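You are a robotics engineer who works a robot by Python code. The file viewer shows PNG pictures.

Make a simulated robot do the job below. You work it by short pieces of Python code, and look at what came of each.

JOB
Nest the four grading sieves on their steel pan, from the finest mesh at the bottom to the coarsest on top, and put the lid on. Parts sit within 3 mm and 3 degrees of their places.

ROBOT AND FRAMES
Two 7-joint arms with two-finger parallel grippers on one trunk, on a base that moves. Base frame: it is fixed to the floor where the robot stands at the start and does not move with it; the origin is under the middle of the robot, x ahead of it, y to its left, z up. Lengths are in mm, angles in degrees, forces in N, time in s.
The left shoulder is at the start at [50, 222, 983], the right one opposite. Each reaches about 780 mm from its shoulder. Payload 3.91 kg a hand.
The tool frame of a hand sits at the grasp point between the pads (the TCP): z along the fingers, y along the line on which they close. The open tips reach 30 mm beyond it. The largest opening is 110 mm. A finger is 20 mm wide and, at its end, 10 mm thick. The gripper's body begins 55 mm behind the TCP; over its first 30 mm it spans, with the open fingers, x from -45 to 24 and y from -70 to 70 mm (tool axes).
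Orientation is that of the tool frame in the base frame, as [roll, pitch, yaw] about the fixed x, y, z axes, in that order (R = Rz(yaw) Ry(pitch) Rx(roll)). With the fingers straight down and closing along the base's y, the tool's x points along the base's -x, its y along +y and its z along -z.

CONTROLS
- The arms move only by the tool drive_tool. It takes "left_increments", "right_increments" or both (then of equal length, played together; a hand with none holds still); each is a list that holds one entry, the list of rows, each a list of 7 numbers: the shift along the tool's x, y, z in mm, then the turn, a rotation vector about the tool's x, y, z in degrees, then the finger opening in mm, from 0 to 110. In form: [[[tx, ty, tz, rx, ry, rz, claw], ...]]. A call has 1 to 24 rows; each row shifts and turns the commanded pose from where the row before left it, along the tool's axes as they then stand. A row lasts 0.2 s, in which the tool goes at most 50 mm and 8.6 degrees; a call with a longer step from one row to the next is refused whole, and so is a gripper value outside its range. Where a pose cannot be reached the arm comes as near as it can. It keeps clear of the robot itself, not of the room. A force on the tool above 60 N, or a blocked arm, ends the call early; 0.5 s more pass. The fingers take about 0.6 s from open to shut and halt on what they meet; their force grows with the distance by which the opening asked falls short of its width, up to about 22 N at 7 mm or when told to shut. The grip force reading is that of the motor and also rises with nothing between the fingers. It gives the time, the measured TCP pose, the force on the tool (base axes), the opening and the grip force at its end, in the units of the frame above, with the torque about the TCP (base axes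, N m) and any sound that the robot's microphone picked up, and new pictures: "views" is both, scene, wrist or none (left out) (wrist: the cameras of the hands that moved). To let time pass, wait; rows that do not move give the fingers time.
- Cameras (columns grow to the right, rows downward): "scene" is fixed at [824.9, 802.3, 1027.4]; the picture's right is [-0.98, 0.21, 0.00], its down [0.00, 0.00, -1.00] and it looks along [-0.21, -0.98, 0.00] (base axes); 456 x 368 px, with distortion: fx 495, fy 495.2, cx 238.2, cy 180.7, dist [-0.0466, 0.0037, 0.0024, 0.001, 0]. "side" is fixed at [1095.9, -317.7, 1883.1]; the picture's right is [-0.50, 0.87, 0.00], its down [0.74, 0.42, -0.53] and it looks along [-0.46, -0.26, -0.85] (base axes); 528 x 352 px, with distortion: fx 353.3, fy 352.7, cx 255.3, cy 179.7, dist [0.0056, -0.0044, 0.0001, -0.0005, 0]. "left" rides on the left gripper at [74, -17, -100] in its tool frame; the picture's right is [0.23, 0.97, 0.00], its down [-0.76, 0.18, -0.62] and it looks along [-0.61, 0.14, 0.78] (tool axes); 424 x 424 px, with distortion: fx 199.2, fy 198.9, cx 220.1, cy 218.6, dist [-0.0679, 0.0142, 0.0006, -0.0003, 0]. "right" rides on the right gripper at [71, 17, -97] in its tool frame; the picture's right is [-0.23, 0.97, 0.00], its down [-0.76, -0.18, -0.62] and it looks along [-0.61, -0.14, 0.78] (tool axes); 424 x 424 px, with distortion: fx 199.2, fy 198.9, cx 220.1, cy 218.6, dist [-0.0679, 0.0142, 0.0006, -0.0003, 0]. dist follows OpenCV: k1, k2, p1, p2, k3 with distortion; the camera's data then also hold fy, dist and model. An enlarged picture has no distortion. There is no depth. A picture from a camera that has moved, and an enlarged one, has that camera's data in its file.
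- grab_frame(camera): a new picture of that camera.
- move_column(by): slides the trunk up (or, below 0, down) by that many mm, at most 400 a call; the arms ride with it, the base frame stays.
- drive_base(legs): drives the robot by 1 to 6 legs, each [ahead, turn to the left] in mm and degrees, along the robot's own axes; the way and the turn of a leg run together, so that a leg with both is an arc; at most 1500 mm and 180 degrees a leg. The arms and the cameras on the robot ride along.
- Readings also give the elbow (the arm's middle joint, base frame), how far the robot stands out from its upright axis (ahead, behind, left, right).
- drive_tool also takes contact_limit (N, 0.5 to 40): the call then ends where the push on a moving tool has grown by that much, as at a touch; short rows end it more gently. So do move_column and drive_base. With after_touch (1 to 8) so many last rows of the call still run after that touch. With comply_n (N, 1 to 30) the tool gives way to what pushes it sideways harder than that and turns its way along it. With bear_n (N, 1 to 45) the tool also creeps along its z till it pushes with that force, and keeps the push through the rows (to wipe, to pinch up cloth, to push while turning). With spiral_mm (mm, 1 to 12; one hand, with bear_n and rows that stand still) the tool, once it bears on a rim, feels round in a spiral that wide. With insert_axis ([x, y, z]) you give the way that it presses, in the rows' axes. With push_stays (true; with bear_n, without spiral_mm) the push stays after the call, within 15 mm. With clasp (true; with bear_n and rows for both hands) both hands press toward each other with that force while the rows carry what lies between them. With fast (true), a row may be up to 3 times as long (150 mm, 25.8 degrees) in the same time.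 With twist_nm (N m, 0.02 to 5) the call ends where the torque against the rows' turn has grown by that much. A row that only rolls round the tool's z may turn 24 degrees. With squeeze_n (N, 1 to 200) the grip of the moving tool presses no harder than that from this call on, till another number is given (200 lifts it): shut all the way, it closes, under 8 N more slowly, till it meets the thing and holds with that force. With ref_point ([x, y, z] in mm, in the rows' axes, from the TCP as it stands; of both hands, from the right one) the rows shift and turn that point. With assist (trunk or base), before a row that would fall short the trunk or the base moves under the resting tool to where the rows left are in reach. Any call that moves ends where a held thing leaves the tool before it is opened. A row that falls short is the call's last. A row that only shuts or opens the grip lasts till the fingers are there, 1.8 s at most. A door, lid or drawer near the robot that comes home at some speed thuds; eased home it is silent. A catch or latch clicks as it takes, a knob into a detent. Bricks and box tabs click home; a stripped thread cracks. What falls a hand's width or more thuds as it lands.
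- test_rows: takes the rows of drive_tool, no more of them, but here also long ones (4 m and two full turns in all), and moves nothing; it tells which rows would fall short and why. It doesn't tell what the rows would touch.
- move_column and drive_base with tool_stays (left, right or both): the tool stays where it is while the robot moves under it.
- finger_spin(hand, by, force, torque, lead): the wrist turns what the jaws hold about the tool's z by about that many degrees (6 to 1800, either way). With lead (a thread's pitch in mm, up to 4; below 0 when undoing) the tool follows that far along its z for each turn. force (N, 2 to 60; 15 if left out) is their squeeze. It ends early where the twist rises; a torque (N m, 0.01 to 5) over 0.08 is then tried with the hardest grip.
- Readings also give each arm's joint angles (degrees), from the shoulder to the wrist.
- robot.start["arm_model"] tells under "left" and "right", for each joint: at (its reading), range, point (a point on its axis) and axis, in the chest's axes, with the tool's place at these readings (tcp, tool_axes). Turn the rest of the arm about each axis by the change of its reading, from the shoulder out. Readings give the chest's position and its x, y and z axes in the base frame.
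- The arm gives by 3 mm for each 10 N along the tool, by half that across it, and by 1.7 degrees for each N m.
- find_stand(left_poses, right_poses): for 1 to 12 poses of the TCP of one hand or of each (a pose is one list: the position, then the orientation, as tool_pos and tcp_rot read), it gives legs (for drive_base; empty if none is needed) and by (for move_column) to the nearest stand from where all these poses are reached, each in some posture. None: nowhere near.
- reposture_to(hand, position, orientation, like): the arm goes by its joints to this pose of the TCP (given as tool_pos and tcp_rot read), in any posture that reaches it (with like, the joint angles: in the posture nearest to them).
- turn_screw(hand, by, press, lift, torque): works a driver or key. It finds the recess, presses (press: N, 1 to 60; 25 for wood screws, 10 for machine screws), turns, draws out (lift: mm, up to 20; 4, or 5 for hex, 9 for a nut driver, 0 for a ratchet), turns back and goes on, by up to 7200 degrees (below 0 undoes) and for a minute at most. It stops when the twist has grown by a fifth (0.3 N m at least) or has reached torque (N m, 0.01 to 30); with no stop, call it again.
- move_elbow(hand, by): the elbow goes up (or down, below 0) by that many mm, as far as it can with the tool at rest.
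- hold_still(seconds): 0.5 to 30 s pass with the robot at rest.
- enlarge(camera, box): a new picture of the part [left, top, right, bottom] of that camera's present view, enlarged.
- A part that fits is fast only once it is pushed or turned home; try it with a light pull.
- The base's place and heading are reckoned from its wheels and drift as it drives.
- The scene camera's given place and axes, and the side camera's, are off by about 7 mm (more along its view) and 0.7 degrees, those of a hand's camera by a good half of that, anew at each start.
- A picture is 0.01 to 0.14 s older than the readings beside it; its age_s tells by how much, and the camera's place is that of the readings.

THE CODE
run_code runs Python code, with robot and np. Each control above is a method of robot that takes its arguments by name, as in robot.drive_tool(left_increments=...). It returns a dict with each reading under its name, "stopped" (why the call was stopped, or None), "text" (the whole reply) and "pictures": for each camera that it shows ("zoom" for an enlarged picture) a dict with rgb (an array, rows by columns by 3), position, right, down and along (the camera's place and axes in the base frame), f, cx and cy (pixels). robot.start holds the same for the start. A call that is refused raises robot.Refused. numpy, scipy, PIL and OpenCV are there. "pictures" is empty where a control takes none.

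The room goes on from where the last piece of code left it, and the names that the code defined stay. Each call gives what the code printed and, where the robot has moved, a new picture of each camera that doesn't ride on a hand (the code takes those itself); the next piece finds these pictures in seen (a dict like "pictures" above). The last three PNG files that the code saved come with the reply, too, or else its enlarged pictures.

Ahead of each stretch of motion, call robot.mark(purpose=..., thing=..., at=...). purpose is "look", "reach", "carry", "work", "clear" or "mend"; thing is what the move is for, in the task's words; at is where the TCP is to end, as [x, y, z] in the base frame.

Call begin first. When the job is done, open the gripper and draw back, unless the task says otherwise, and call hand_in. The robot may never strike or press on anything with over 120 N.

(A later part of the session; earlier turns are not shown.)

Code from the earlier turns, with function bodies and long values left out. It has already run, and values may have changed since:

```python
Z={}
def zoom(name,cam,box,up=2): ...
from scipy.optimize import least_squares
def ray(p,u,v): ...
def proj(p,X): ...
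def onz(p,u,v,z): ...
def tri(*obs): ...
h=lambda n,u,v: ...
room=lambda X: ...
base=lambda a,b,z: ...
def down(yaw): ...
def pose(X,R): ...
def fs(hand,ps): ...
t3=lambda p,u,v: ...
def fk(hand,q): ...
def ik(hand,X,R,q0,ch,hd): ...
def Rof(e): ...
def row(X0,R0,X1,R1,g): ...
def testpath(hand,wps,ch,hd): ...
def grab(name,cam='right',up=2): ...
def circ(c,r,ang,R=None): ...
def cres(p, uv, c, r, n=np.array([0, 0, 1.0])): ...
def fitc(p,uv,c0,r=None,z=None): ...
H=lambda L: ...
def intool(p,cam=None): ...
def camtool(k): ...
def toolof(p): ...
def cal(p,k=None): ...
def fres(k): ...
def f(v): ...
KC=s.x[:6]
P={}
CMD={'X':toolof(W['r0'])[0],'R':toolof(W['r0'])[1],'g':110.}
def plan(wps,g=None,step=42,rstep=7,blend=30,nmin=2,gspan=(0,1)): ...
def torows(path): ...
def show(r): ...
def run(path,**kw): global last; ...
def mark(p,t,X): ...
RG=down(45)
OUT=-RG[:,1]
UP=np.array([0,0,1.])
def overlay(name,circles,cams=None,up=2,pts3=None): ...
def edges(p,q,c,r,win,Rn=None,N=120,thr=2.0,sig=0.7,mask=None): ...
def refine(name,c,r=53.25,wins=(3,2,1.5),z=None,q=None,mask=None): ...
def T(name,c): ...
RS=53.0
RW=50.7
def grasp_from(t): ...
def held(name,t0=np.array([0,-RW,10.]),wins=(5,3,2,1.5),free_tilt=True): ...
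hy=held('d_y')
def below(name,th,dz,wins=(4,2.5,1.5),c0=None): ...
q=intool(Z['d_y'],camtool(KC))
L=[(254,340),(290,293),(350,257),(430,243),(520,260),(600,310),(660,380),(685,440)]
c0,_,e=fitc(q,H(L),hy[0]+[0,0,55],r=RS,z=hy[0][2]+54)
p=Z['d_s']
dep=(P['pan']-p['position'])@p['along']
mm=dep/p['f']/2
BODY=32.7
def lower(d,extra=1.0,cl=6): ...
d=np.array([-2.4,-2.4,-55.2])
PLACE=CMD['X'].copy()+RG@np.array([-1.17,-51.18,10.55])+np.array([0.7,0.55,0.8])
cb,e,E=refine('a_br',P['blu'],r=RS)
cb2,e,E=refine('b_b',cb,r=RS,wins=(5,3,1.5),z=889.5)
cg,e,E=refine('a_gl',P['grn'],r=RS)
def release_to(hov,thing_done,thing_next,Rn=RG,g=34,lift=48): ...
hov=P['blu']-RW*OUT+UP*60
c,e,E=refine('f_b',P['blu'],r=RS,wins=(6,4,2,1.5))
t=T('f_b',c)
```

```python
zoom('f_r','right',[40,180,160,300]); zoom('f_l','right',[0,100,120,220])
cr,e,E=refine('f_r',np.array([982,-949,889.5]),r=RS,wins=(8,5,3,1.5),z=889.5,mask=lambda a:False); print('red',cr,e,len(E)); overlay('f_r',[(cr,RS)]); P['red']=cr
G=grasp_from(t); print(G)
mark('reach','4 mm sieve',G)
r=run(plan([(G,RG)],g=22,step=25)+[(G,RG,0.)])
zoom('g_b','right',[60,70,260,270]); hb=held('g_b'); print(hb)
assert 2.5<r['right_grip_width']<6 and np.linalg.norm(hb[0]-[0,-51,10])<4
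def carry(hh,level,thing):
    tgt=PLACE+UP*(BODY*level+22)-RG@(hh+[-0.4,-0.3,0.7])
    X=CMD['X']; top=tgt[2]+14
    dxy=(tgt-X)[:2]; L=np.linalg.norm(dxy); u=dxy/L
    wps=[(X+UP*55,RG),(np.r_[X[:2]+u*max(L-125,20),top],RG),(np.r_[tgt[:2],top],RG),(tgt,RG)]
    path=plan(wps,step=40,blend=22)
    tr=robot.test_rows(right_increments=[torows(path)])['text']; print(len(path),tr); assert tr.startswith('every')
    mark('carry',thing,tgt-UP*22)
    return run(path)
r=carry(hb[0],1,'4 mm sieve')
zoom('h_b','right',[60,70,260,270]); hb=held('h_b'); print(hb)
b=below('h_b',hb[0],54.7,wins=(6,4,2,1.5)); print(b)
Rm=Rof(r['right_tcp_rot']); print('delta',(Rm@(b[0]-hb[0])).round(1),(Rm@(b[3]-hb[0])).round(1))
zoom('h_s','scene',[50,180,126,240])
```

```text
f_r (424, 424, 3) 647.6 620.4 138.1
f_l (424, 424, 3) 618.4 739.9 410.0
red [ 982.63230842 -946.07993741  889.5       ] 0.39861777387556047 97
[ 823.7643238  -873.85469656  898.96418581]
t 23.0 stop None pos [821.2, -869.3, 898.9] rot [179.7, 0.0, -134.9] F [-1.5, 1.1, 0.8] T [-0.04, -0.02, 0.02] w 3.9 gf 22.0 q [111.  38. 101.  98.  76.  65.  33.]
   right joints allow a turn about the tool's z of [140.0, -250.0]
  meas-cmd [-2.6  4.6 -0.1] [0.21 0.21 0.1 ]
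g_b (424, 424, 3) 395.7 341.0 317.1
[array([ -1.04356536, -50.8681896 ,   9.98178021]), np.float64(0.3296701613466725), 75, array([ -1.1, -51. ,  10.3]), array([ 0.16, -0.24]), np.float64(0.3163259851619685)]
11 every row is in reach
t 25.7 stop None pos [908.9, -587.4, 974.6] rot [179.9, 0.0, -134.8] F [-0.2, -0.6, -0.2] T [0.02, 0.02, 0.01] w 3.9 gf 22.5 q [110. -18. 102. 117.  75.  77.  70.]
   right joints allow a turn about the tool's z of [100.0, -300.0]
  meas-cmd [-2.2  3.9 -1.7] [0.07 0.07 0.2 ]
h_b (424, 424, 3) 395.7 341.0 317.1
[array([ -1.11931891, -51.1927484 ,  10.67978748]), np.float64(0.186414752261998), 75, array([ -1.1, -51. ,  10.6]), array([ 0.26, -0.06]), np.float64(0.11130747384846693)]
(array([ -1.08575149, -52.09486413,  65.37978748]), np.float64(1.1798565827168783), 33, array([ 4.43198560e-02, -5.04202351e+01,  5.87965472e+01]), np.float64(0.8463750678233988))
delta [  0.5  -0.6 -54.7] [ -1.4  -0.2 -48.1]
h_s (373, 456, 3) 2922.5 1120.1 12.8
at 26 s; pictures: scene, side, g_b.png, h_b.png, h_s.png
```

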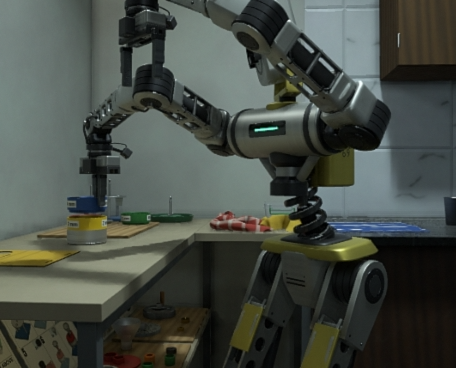

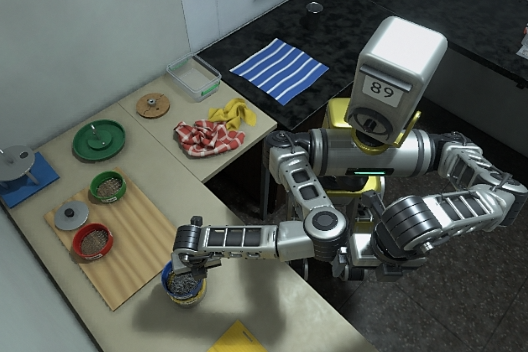

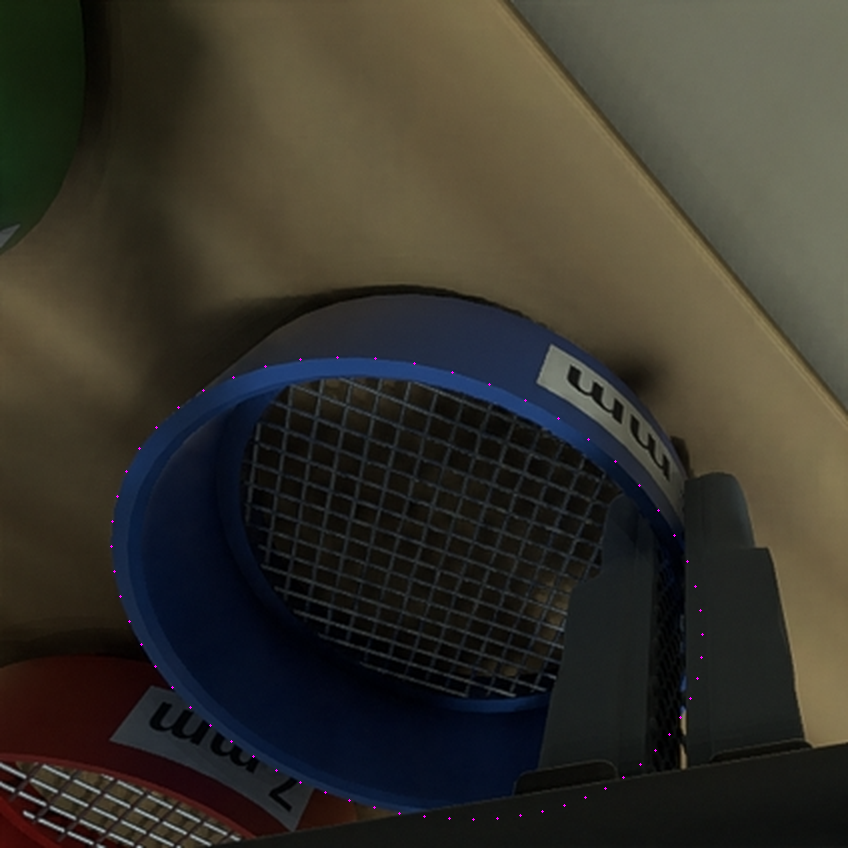

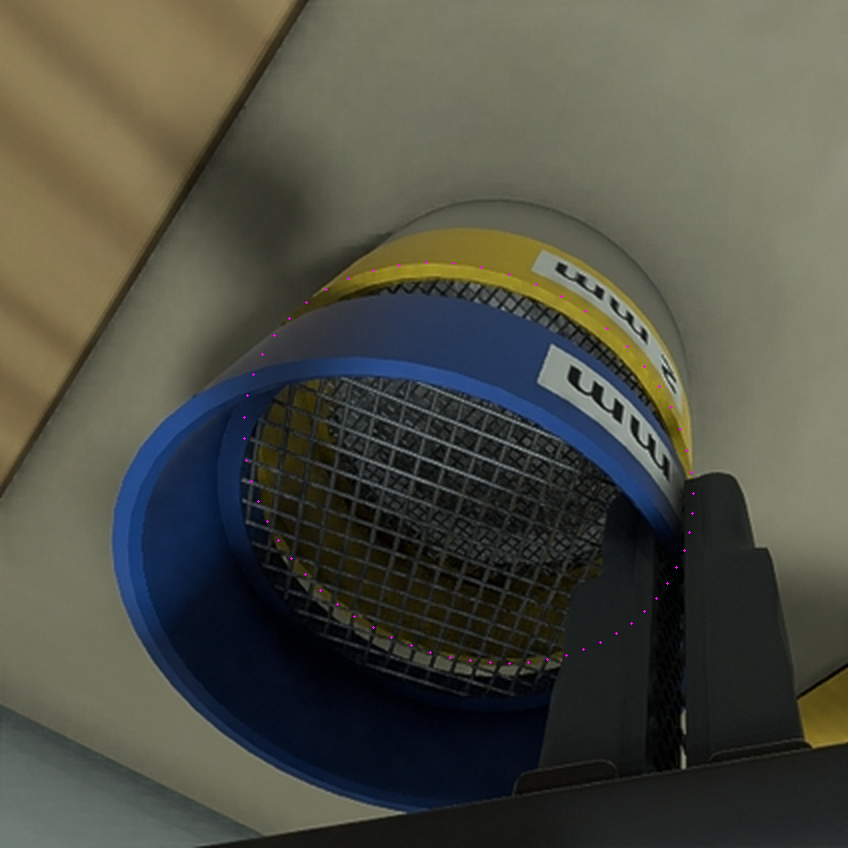

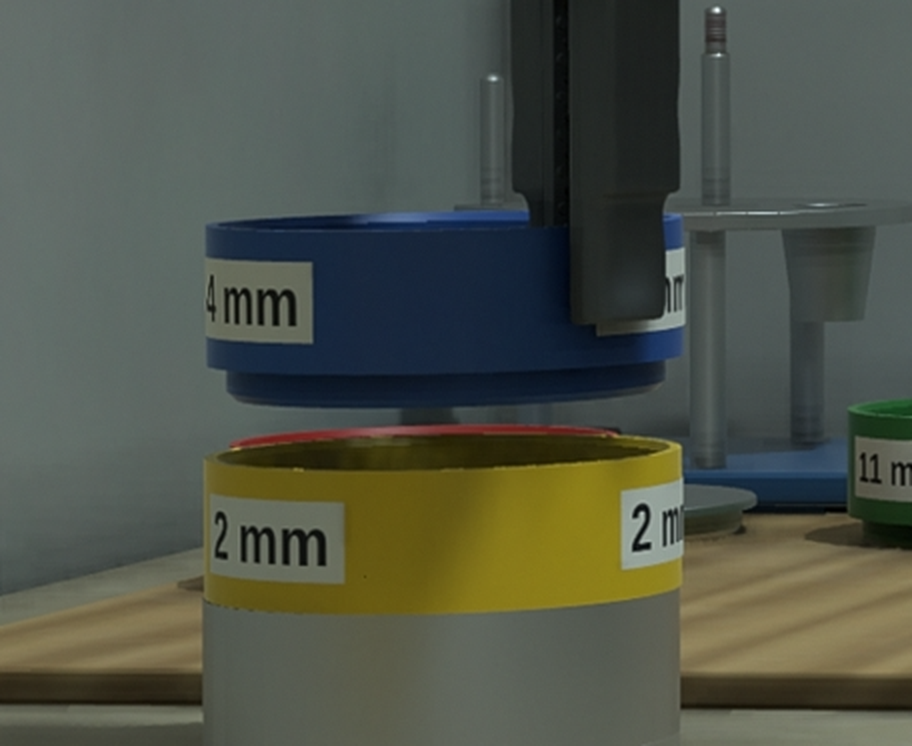

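```python
BODY=33.0
d=np.array([0.3,-0.2,-54.5])
mark('carry','4 mm sieve',CMD['X']+d+UP*BODY)
r=lower(d,extra=1.6)
zoom('i_s','scene',[50,185,126,245])
```

```text
t 27.3 stop None pos [909.4, -587.9, 952.7] rot [179.9, 0.0, -134.7] F [0.8, 0.0, -1.4] T [0.02, 0.04, 0.03] w 3.9 gf 22.5 q [108. -18. 104. 118.  79.  75.  68.]
   right joints allow a turn about the tool's z of [100.0, -300.0]
  meas-cmd [-2.   3.6 -0.5] [0.07 0.07 0.3 ]
i_s (373, 456, 3) 2922.5 1120.1 -16.6
at 27 s; pictures: scene, side, i_s.png
```

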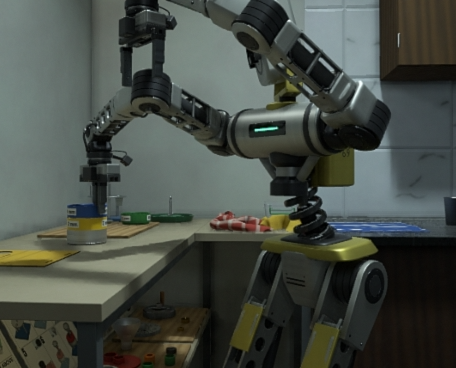

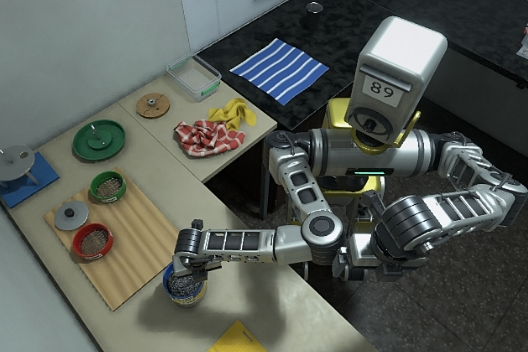

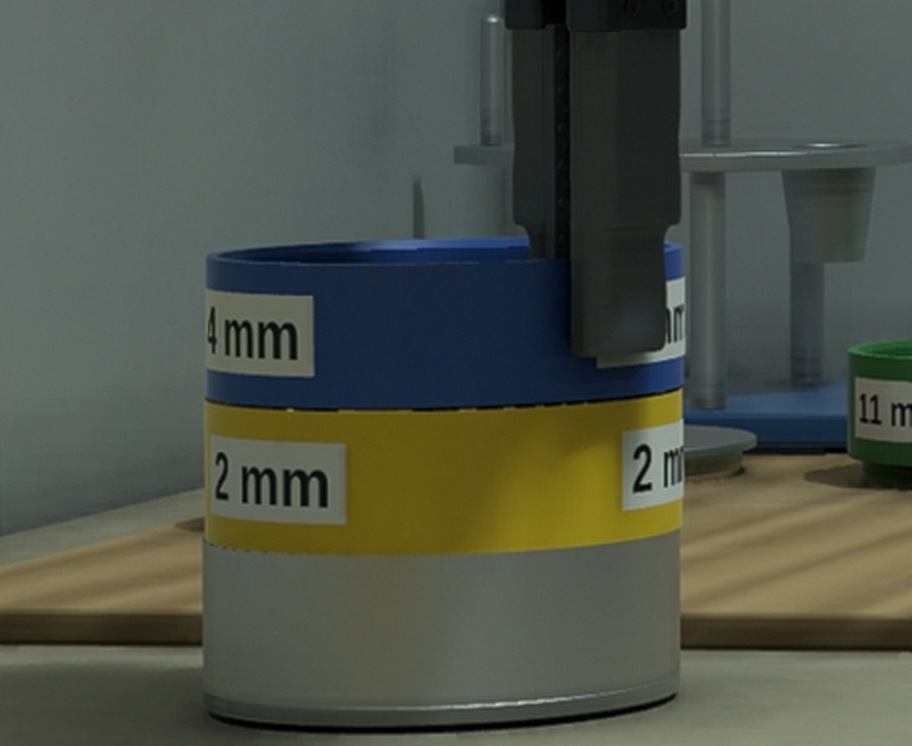

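```python
PLACE[:2]+=[0.6,0.0]
hov=P['red']-RW*OUT+UP*60
r=release_to(hov,'4 mm sieve','7 mm sieve',lift=50)
zoom('j_r','right',[105,105,275,275])
c,e,E=refine('j_r',P['red'],r=RS,wins=(6,4,2,1.5)); t=T('j_r',c); print(c,e,len(E),t); overlay('j_r',[(c,RS)])
zoom('j_s','scene',[50,185,126,245]); grab('r5')
```

```text
11 every row is in reach
t 27.9 stop None pos [909.5, -588.9, 952.4] rot [179.9, 0.0, -134.7] F [-0.4, 1.3, -0.2] T [0.01, -0.01, 0.02] w 29.6 gf 0.1 q [108. -17. 104. 118.  79.  75.  68.]
   left_mean force [-0.17, -0.46, -0.23]
   right_mean force [0.74, 0.05, -0.2]
   right joints allow a turn about the tool's z of [100.0, -300.0]
  meas-cmd [-1.9  2.6 -0.8] [0.07 0.07 0.3 ]
t 30.7 stop None pos [945.5, -905.9, 948.1] rot [179.7, 0.1, -134.8] F [0.3, 1.0, 0.3] T [0.01, 0.0, 0.0] w 33.8 gf 0.1 q [108.  45.  97.  62.  70.  79.  60.]
   right joints allow a turn about the tool's z of [110.0, -270.0]
  meas-cmd [-1.3  4.3 -1.4] [0.28 0.14 0.2 ]
j_r (424, 424, 3) 477.9 288.2 285.0
[ 982.96273535 -944.80429517  887.88669098] 0.1515367622891837 105 [  1.30710827 -52.20552387  60.68783414]
j_s (373, 456, 3) 2922.5 1120.1 -16.6
at 31 s; pictures: scene, side, j_r.png, j_s.png, r5.png
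```

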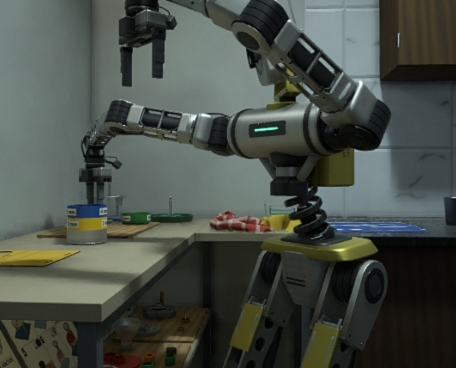

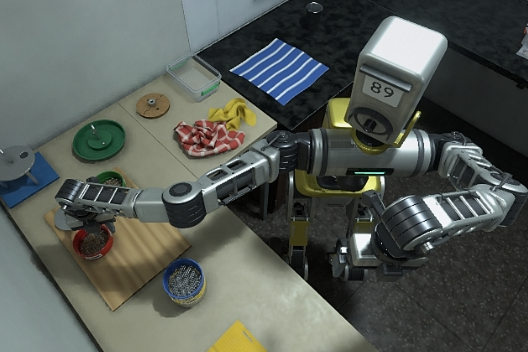

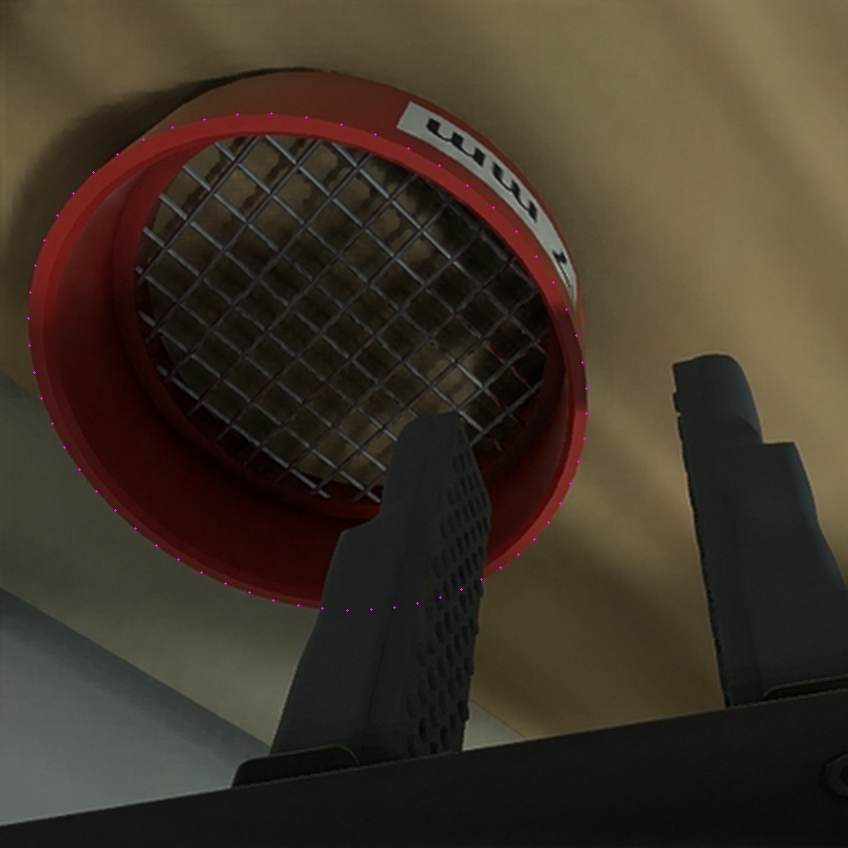

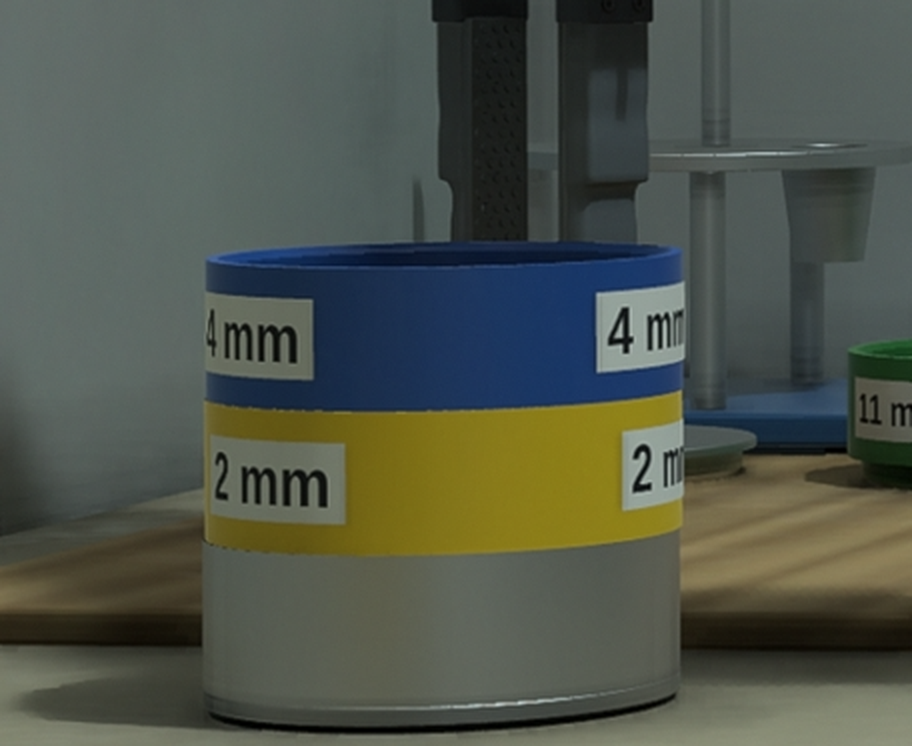

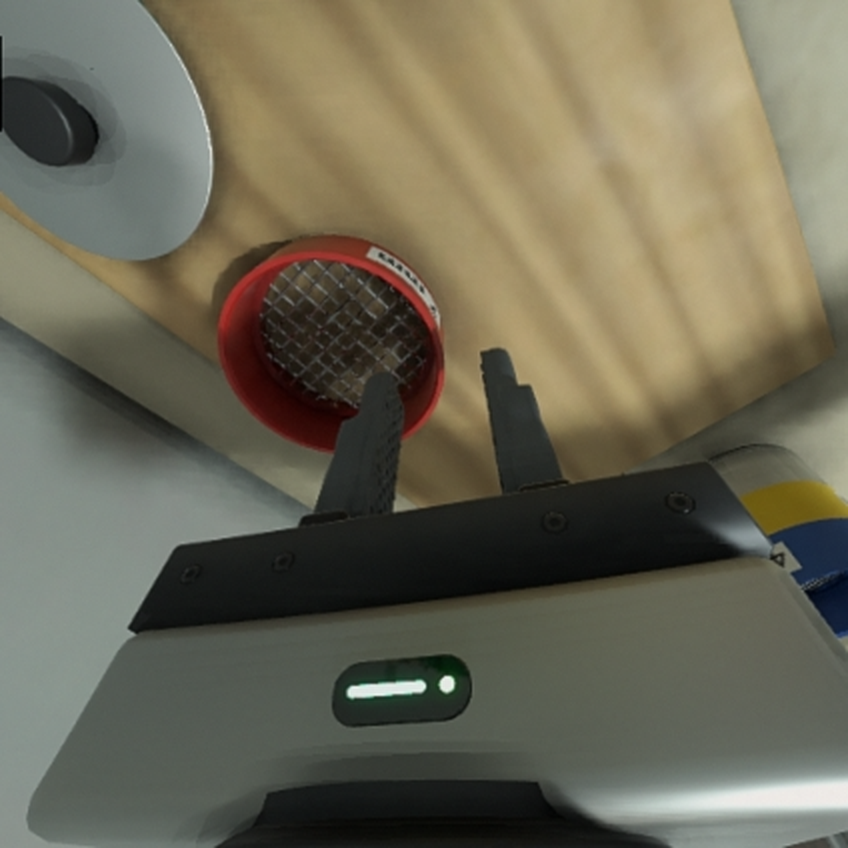

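```python
zoom('j_l','right',[0,0,135,135])
G=grasp_from(t); print(G)
mark('reach','7 mm sieve',G)
r=run(plan([(G,RG)],g=22,step=25)+[(G,RG,0.)])
zoom('k_r','right',[60,70,260,270]); hr=held('k_r'); print(hr)
assert 2.5<r['right_grip_width']<6 and np.linalg.norm(hr[0]-[0,-51,10])<4
PLACE[2]-=0.8
r=carry(hr[0],2,'7 mm sieve')
zoom('l_r','right',[60,70,260,270]); hr=held('l_r'); print(hr)
b=below('l_r',hr[0],54.5,wins=(3,2,1.5)); print(b)
Rm=Rof(r['right_tcp_rot']); print('delta',(Rm@(b[0]-hr[0])).round(1),(Rm@(b[3]-hr[0])).round(1))
zoom('l_s','scene',[50,170,126,230])
```

```text
j_l (424, 424, 3) 553.0 664.2 662.2
[ 946.92229563 -912.21845487  898.81216586]
t 32.3 stop None pos [945.1, -906.5, 898.1] rot [179.9, -0.4, -135.0] F [-0.5, -0.4, 0.1] T [-0.01, 0.01, -0.03] w 4.1 gf 22.0 q [101.  46. 105.  62.  71.  73.  61.]
   right joints allow a turn about the tool's z of [110.0, -270.0]
  meas-cmd [-1.8  5.7 -0.7] [-0.21  0.35 -0.  ]
k_r (424, 424, 3) 395.7 341.0 317.1
[array([ -0.65945804, -50.89962491,   9.32686308]), np.float64(0.20040859822274992), 74, array([ -0.8, -51.2,   9.7]), array([-0.18, -0.16]), np.float64(0.17332679880585947)]
12 every row is in reach
t 35.1 stop None pos [911.4, -589.4, 1006.8] rot [179.9, 0.1, -135.0] F [0.5, -0.5, -1.1] T [0.04, 0.02, -0.04] w 4.1 gf 22.3 q [112. -19.  97. 116.  72.  82.  71.]
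   right joints allow a turn about the tool's z of [100.0, -300.0]
  meas-cmd [-0.5  1.6 -1.4] [ 0.14 -0.    0.  ]
l_r (424, 424, 3) 395.7 341.0 317.1
[array([ -0.81016171, -51.04709319,   9.64968402]), np.float64(0.1515921906909351), 74, array([ -0.9, -51.2,   9.8]), array([-0.18, -0.02]), np.float64(0.11542325754566354)]
(array([ -1.52472266, -51.34863462,  64.14968402]), np.float64(0.768884302711584), 32, array([ -3.17177698, -52.84602957,  71.95830857]), np.float64(0.5446186533868388))
delta [  0.7   0.4 -54.5] [  2.9   0.6 -62.3]
l_s (373, 456, 3) 2922.5 1120.1 72.4
at 35 s; pictures: scene, side, k_r.png, l_r.png, l_s.png
```

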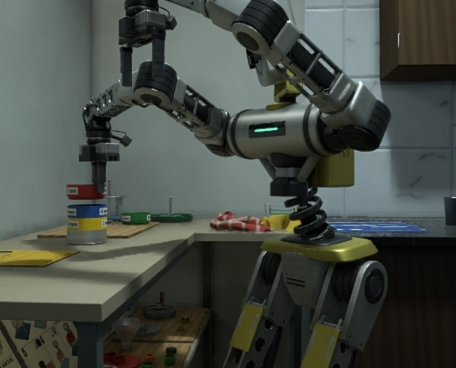

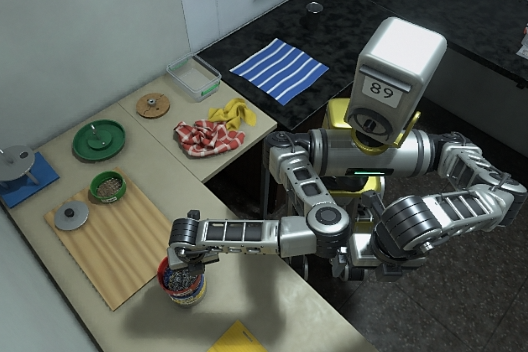

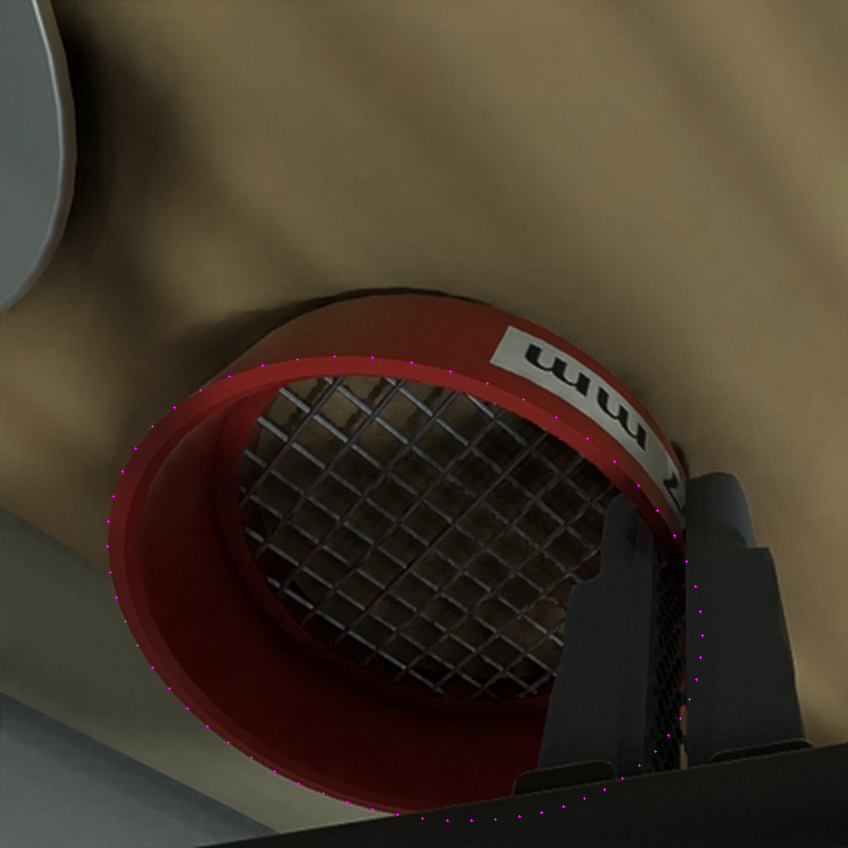

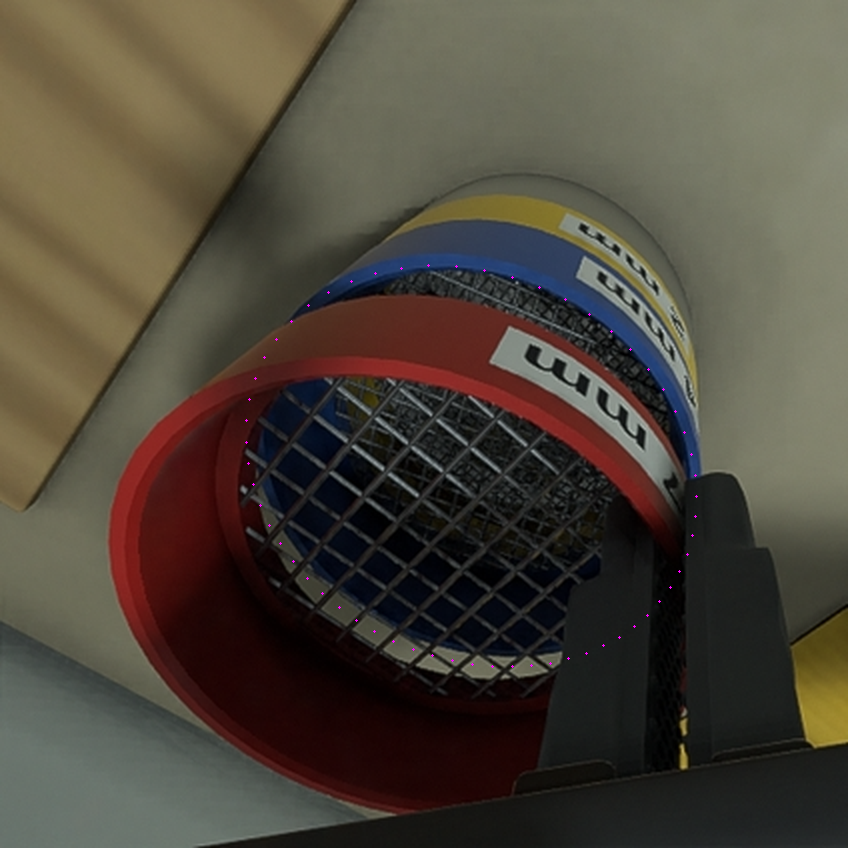

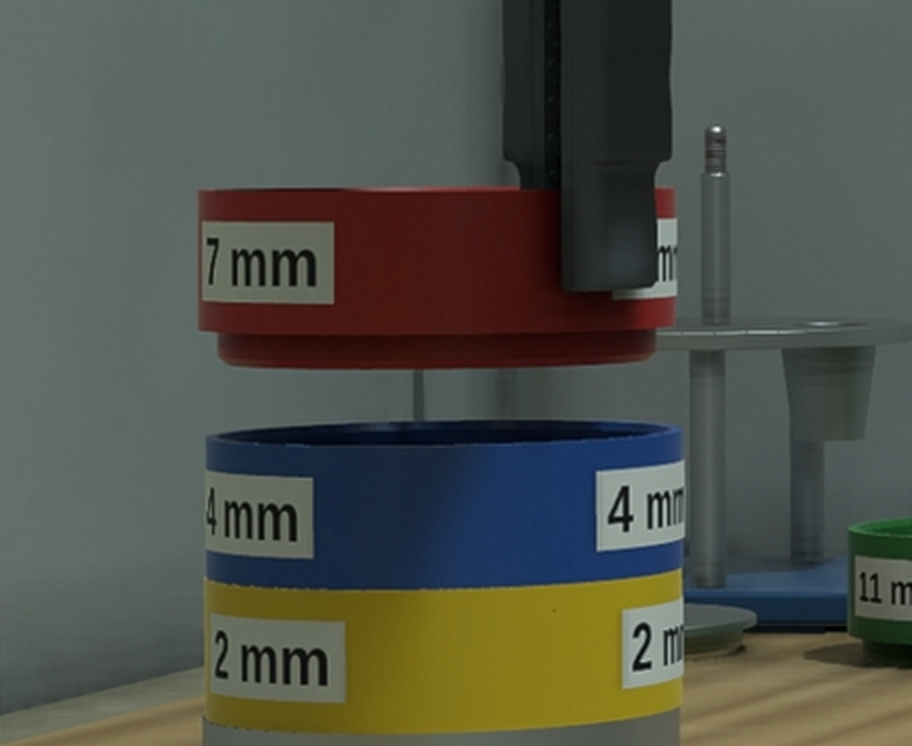

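```python
q=intool(Z['l_r'],camtool(KC))
L=[(292,320),(330,285),(380,262),(440,253),(510,262),(575,292),(640,345),(700,470),(290,545),(350,604),(440,647),(530,655)]
c0,_,e=fitc(q,H(L),hr[0]+[0,0,57],r=RS); print(c0,e,(Rm@(c0-hr[0])).round(1))
b=below('l_r',hr[0],57.2,wins=(1.5,1.2),c0=c0); print(b,(Rm@(b[0]-hr[0])).round(1),(Rm@(b[3]-hr[0])).round(1))
```

```text
[ -0.13050196 -50.12273891  66.32300669] 0.7318063227346124 [ -1.1   0.3 -56.7]
(array([-4.93283623e-02, -4.98580273e+01,  6.68496840e+01]), np.float64(0.22432978654921096), 38, array([  0.09945971, -49.65049665,  65.87999369]), np.float64(0.18021260194480207)) [ -1.4   0.4 -57.2] [ -1.6   0.5 -56.2]
at 35 s; pictures: l_r.png
```

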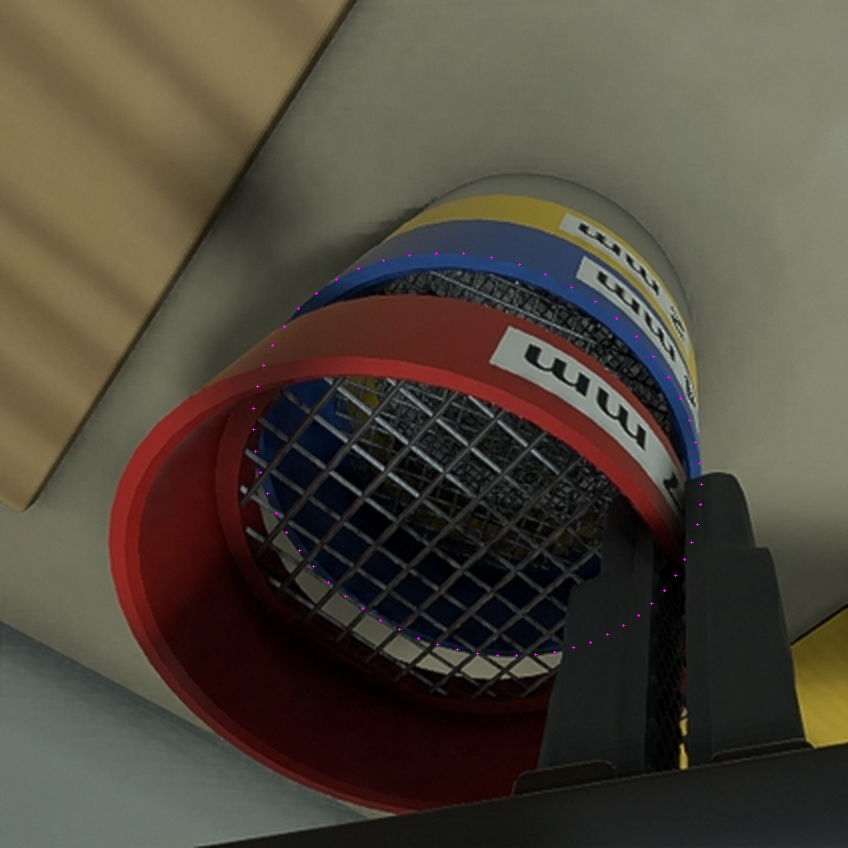

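```python
d=np.array([-1.3,0.6,-57.2])
mark('carry','7 mm sieve',CMD['X']+d+UP*BODY)
r=lower(d,extra=2.0)
zoom('m_s','scene',[50,175,126,235])
```

```text
t 37.3 stop stopped in row 7 (right hand): the force on the tool changed by as much as was asked; the commanded pose now lies on the row's line, as far along as the tool got pos [909.8, -588.1, 983.1] rot [-179.8, -0.1, -135.0] F [-1.5, 0.7, 0.3] T [-0.02, 0.04, 0.01] w 4.1 gf 22.1 q [109. -19.  99. 117.  75.  80.  70.]
   right joints allow a turn about the tool's z of [100.0, -300.0]
   stopped in row 7 (right hand) the force on the tool changed by as much as was asked; the commanded pose now lies on the row's line, as far along as the tool got
  meas-cmd [-0.8  2.3  1.1] [-0.21 -0.07  0.  ]
m_s (373, 456, 3) 2922.5 1120.1 42.9
at 37 s; pictures: scene, side, m_s.png
```

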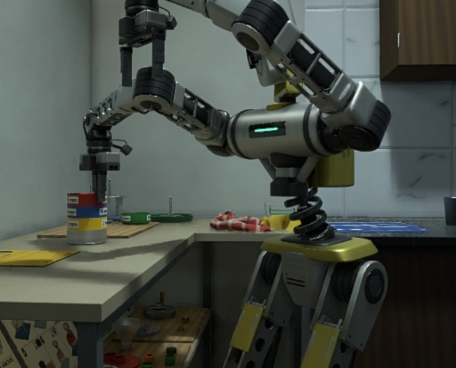

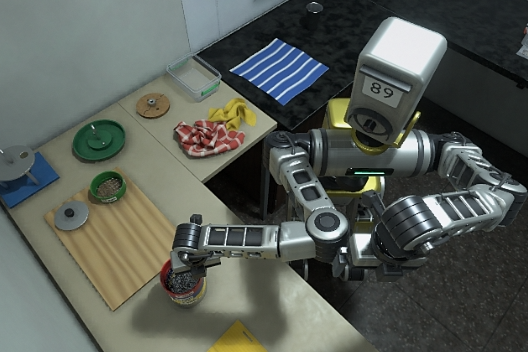

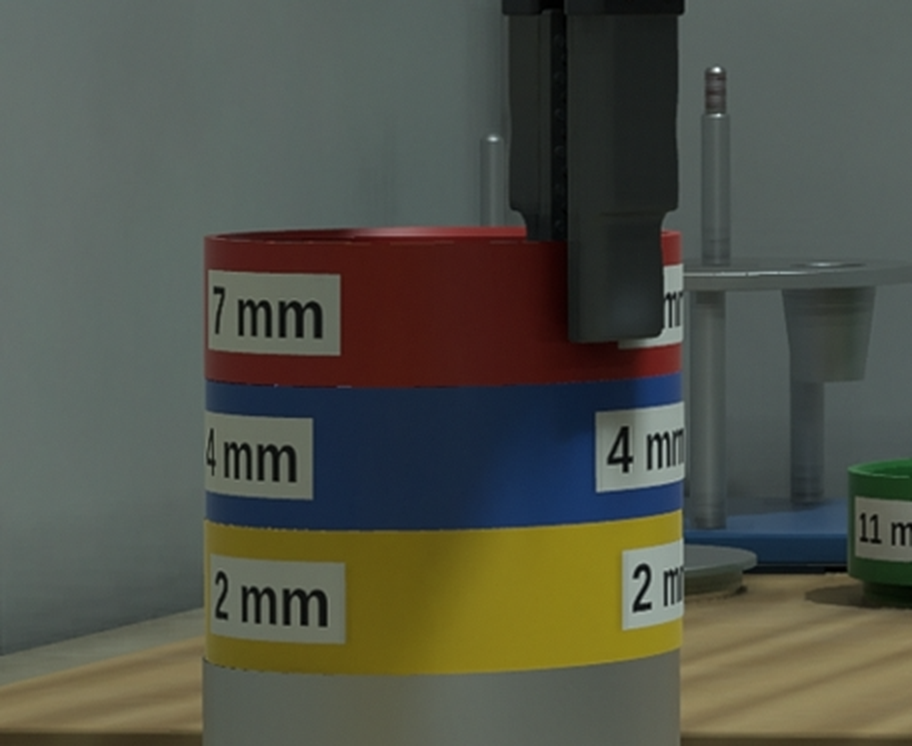

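```python
CMD['X']=CMD['X'].copy(); CMD['X'][2]=983.9
PLACE[:2]+=[-1.0,0.5]; PLACE[2]=983.9-9.65-2*BODY; print(PLACE)
P['grn'][2]=889
hov=P['grn']-RW*OUT+UP*60
r=release_to(hov,'7 mm sieve','11 mm sieve',lift=52)
zoom('n_g','right',[105,105,275,275])
c,e,E=refine('n_g',P['grn'],r=RS,wins=(6,4,2,1.5)); t=T('n_g',c); print(c,e,len(E),t); overlay('n_g',[(c,RS)])
zoom('n_l','right',[70,165,190,285]); grab('r6')
```

```text
[ 947.87642806 -625.92639989  908.25      ]
14 every row is in reach
t 37.8 stop None pos [909.8, -588.0, 983.1] rot [-179.8, -0.1, -135.0] F [0.1, 0.0, 0.5] T [0.01, 0.02, -0.01] w 30.2 gf 0.1 q [109. -19.  99. 117.  75.  80.  70.]
   left_mean force [-0.11, 0.0, 0.36]
   right_mean force [0.13, 0.34, -0.04]
   right joints allow a turn about the tool's z of [100.0, -300.0]
  meas-cmd [-0.8  2.4 -0.8] [-0.21 -0.07  0.  ]
t 41.0 stop None pos [778.8, -1002.6, 948.0] rot [179.8, 0.1, -134.8] F [-0.4, 0.0, 0.7] T [0.0, 0.01, 0.01] w 33.0 gf 0.1 q [122.  61.  83.  69.  68.  76.  37.]
   right joints allow a turn about the tool's z of [130.0, -220.0]
  meas-cmd [-1.4  2.9 -1. ] [0.21 0.07 0.2 ]
n_g (424, 424, 3) 477.9 288.2 285.0
[  818.33971256 -1040.17474664   884.55155005] 0.8741553838920961 88 [ -1.40835861 -53.36894376  64.18423745]
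n_l (424, 424, 3) 668.5 525.2 189.6
at 41 s; pictures: scene, side, n_g.png, n_l.png, r6.png
```

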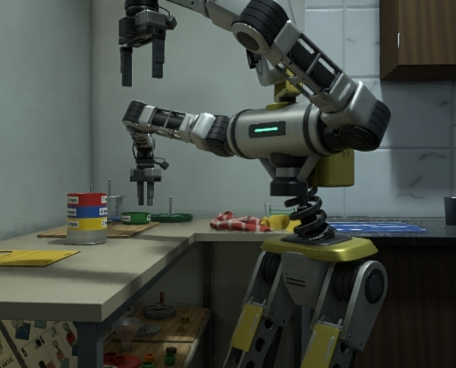

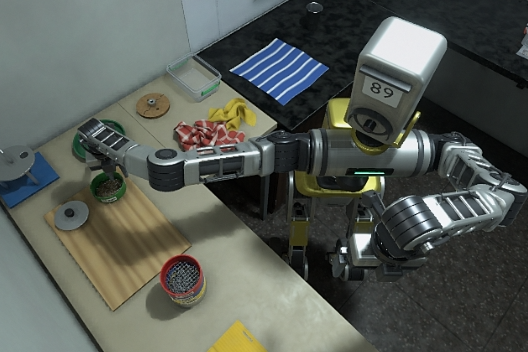

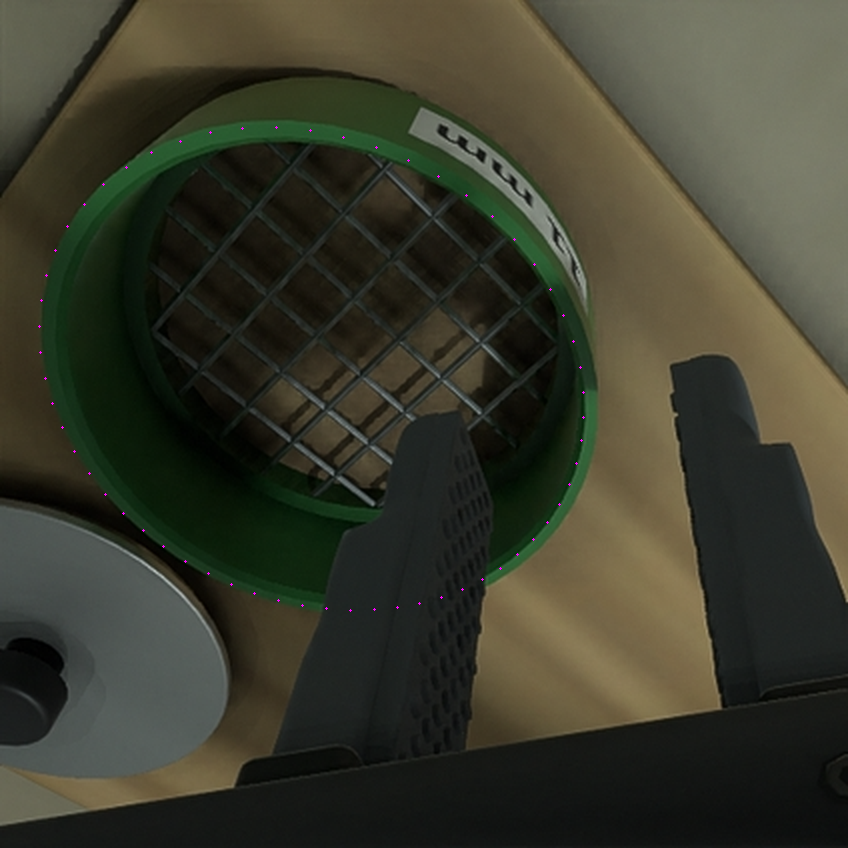

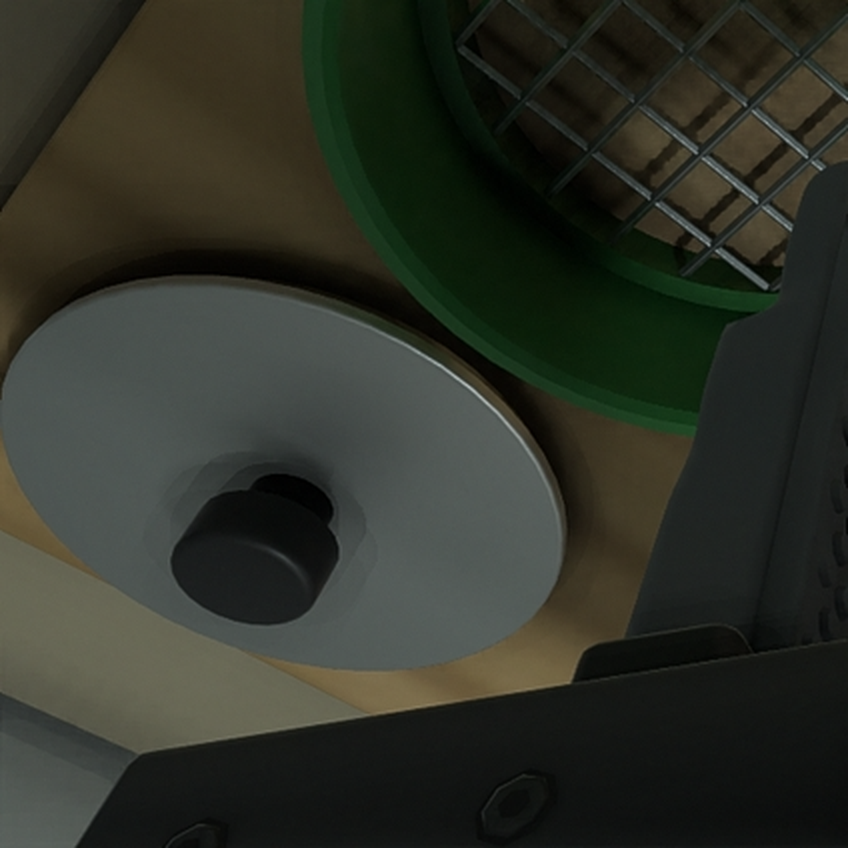

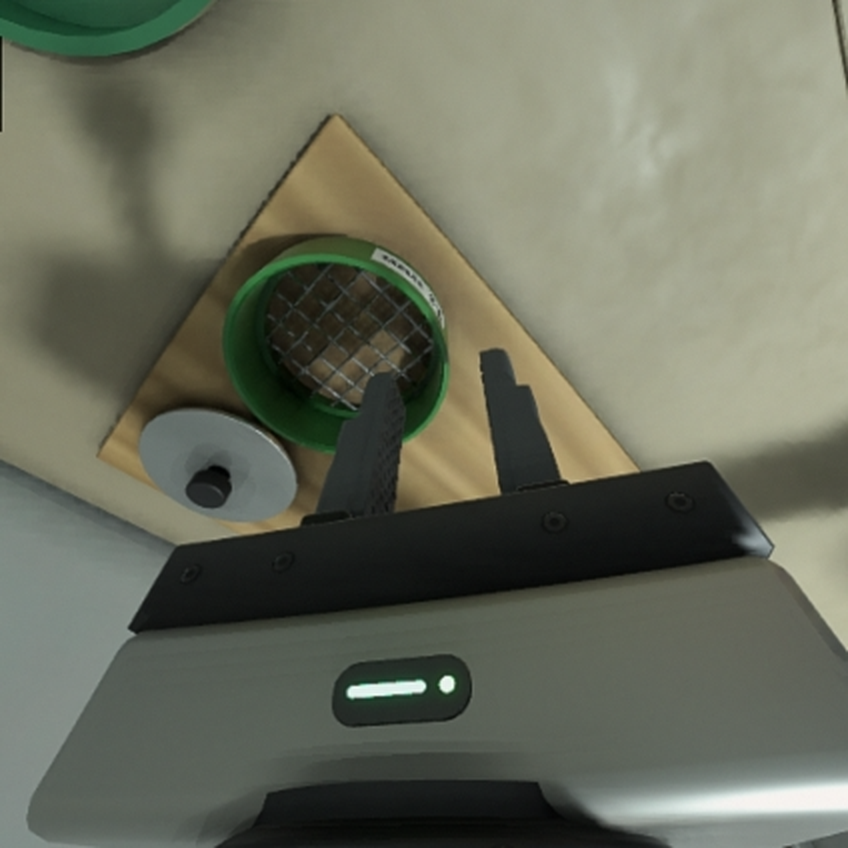

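```python
L=[(42,330),(62,228),(140,153),(270,120),(400,143),(510,215),(583,318),(598,415),(573,502),(503,575),(290,602),(180,557),(80,457)]
c,_,e=fitc(cal(Z['n_g']),H(L),P['grn'],r=RS); print(c,e)
c,e,E=refine('n_g',c,r=RS,wins=(2,1.5)); t=T('n_g',c); print(c,e,len(E),t); overlay('n_g',[(c,RS)])
# lid: top outline (far side), knob top
qn=cal(Z['n_l'])
L=[(2,400),(15,470),(60,535),(140,598),(280,660),(370,670),(480,648),(545,595),(565,535)]
cl,_,e=fitc(qn,H(L),np.array([949,-1078,862.]),r=RS); print('lid',cl,e)
for nm in('n_l','a_gl','j_l','f_l'):
    cc,e,E=refine(nm,cl,r=RS,wins=(4,2,1.5),z=cl[2]); print(nm,cc.round(1),round(e,2),len(E))
K=[(171,565),(185,597),(220,617),(265,624),(300,612),(311,592),(295,565),(255,543),(210,538),(182,547)]
for z in (880,884,888,892):
    ck,rk,e=fitc(qn,H(K),cl,z=z); print('knob',ck.round(1),round(rk,1),round(e,2))
St=[(252,488),(265,477),(290,475),(320,490),(333,512)]
s=least_squares(lambda v:cres(qn,H(St),cl,v[0]),[7]); print('stem r',s.x,s.fun)
```

```text
[  814.98502669 -1039.12569482   888.10751555] 0.7082480977623147
[  815.23195599 -1039.04946438   888.32643604] 0.2607475767890938 110 [-2.09589058e-02 -5.03595551e+01  6.04168939e+01]
lid [  950.4364117  -1077.44466882   857.82384886] 0.8707110025572287
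n_l [  951.4 -1077.5   857.8] 0.37 110
a_gl [  951.8 -1080.9   857.8] 0.43 120
j_l [  951.  -1077.6   857.8] 0.46 65
f_l [  949.8 -1078.2   857.8] 0.51 45
knob [  951.4 -1077.4   880. ] 12.3 0.82
knob [  990.9 -1066.2   884. ] 48.7 14.29
knob [  984.3 -1065.7   888. ] 47.6 14.29
knob [  977.8 -1065.3   892. ] 46.5 14.29
stem r [7.24833962] [ 1.88181498 -0.87352615 -1.37213912 -1.68380965  1.02045309]
at 41 s; pictures: n_g.png
```

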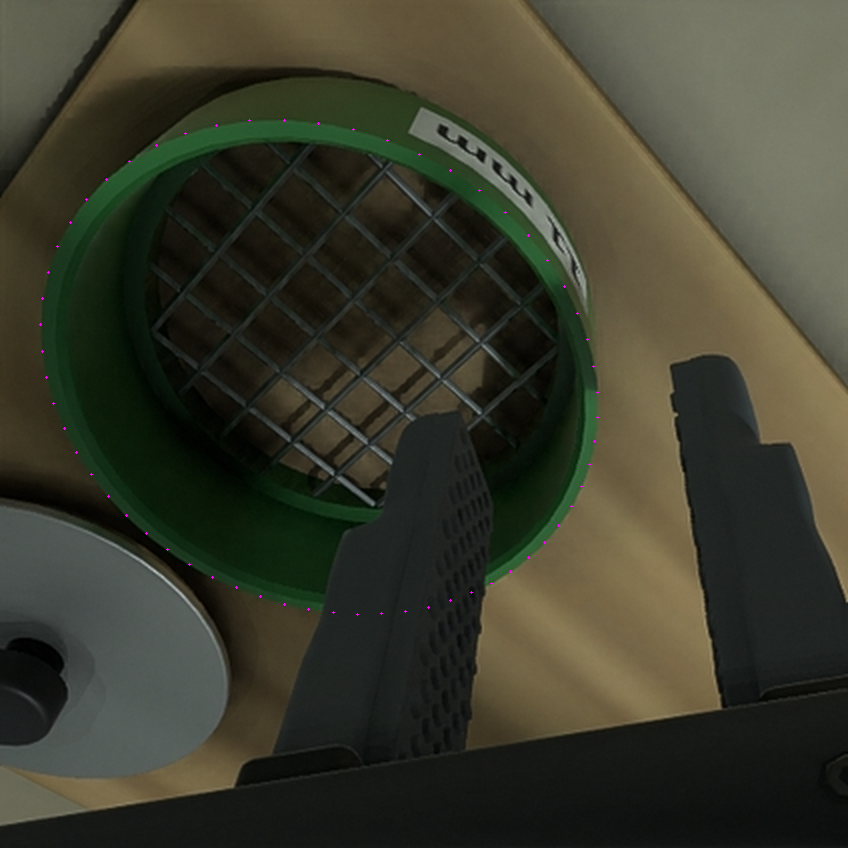

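```python
P['lid']=np.array([951.0,-1077.6,858.0])
G=grasp_from(t); print(G)
mark('reach','11 mm sieve',G)
r=run(plan([(G,RG)],g=22,step=25)+[(G,RG,0.)])
zoom('o_g','right',[60,70,260,270]); hg=held('o_g',t0=np.array([-0.6,-51,9.8]),wins=(3,2,1.5)); print(hg)
assert 2.5<r['right_grip_width']<6 and np.linalg.norm(hg[0]-[0,-51,10])<4
r=carry(hg[0],3,'11 mm sieve')
zoom('p_g','right',[60,70,260,270]); hg=held('p_g',t0=hg[0],wins=(3,2,1.5)); print(hg)
b=below('p_g',hg[0],55.5,wins=(3,2,1.5)); print(b)
Rm=Rof(r['right_tcp_rot']); print('delta',(Rm@(b[0]-hg[0])).round(1),(Rm@(b[3]-hg[0])).round(1))
zoom('p_s','scene',[50,158,126,218])
```

```text
[  779.93600824 -1005.22205019   898.58310605]
t 43.1 stop None pos [778.4, -1002.0, 898.1] rot [179.9, 0.0, -134.8] F [-1.0, -0.6, -0.4] T [-0.01, 0.01, -0.01] w 4.2 gf 22.0 q [120.  64.  92.  69.  66.  69.  37.]
   right joints allow a turn about the tool's z of [130.0, -220.0]
  meas-cmd [-1.5  3.2 -0.5] [0.07 0.07 0.2 ]
o_g (424, 424, 3) 395.7 341.0 317.1
[array([ -0.75307493, -51.06307437,   9.91286267]), np.float64(0.3151579959800688), 75, array([ -0.8, -51.2,  10.3]), array([ 0.09, -0.28]), np.float64(0.286633635308355)]
15 every row is in reach
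t 46.4 stop None pos [909.0, -584.8, 1039.2] rot [179.8, 0.0, -134.8] F [0.2, -0.1, -1.2] T [-0.01, -0.02, 0.0] w 4.2 gf 22.2 q [110. -20.  90. 114.  70.  89.  71.]
   right joints allow a turn about the tool's z of [100.0, -300.0]
  meas-cmd [-1.7  5.6 -0.7] [0.14 0.14 0.2 ]
p_g (424, 424, 3) 395.7 341.0 317.1
[array([ -1.09737963, -51.30522584,  10.40961678]), np.float64(0.16135615621491983), 75, array([ -1.1, -51.2,  10.3]), array([ 0.16, -0.01]), np.float64(0.13047325898701354)]
(array([ -1.40991263, -50.62609086,  65.90961678]), np.float64(1.1358891887716807), 25, array([ -1.88216012, -51.32552451,  68.95398114]), np.float64(1.080003420778045))
delta [ -0.4   0.8 -55.5] [  0.4   0.7 -58.5]
p_s (373, 456, 3) 2922.5 1120.1 143.7
at 46 s; pictures: scene, side, o_g.png, p_g.png, p_s.png
```

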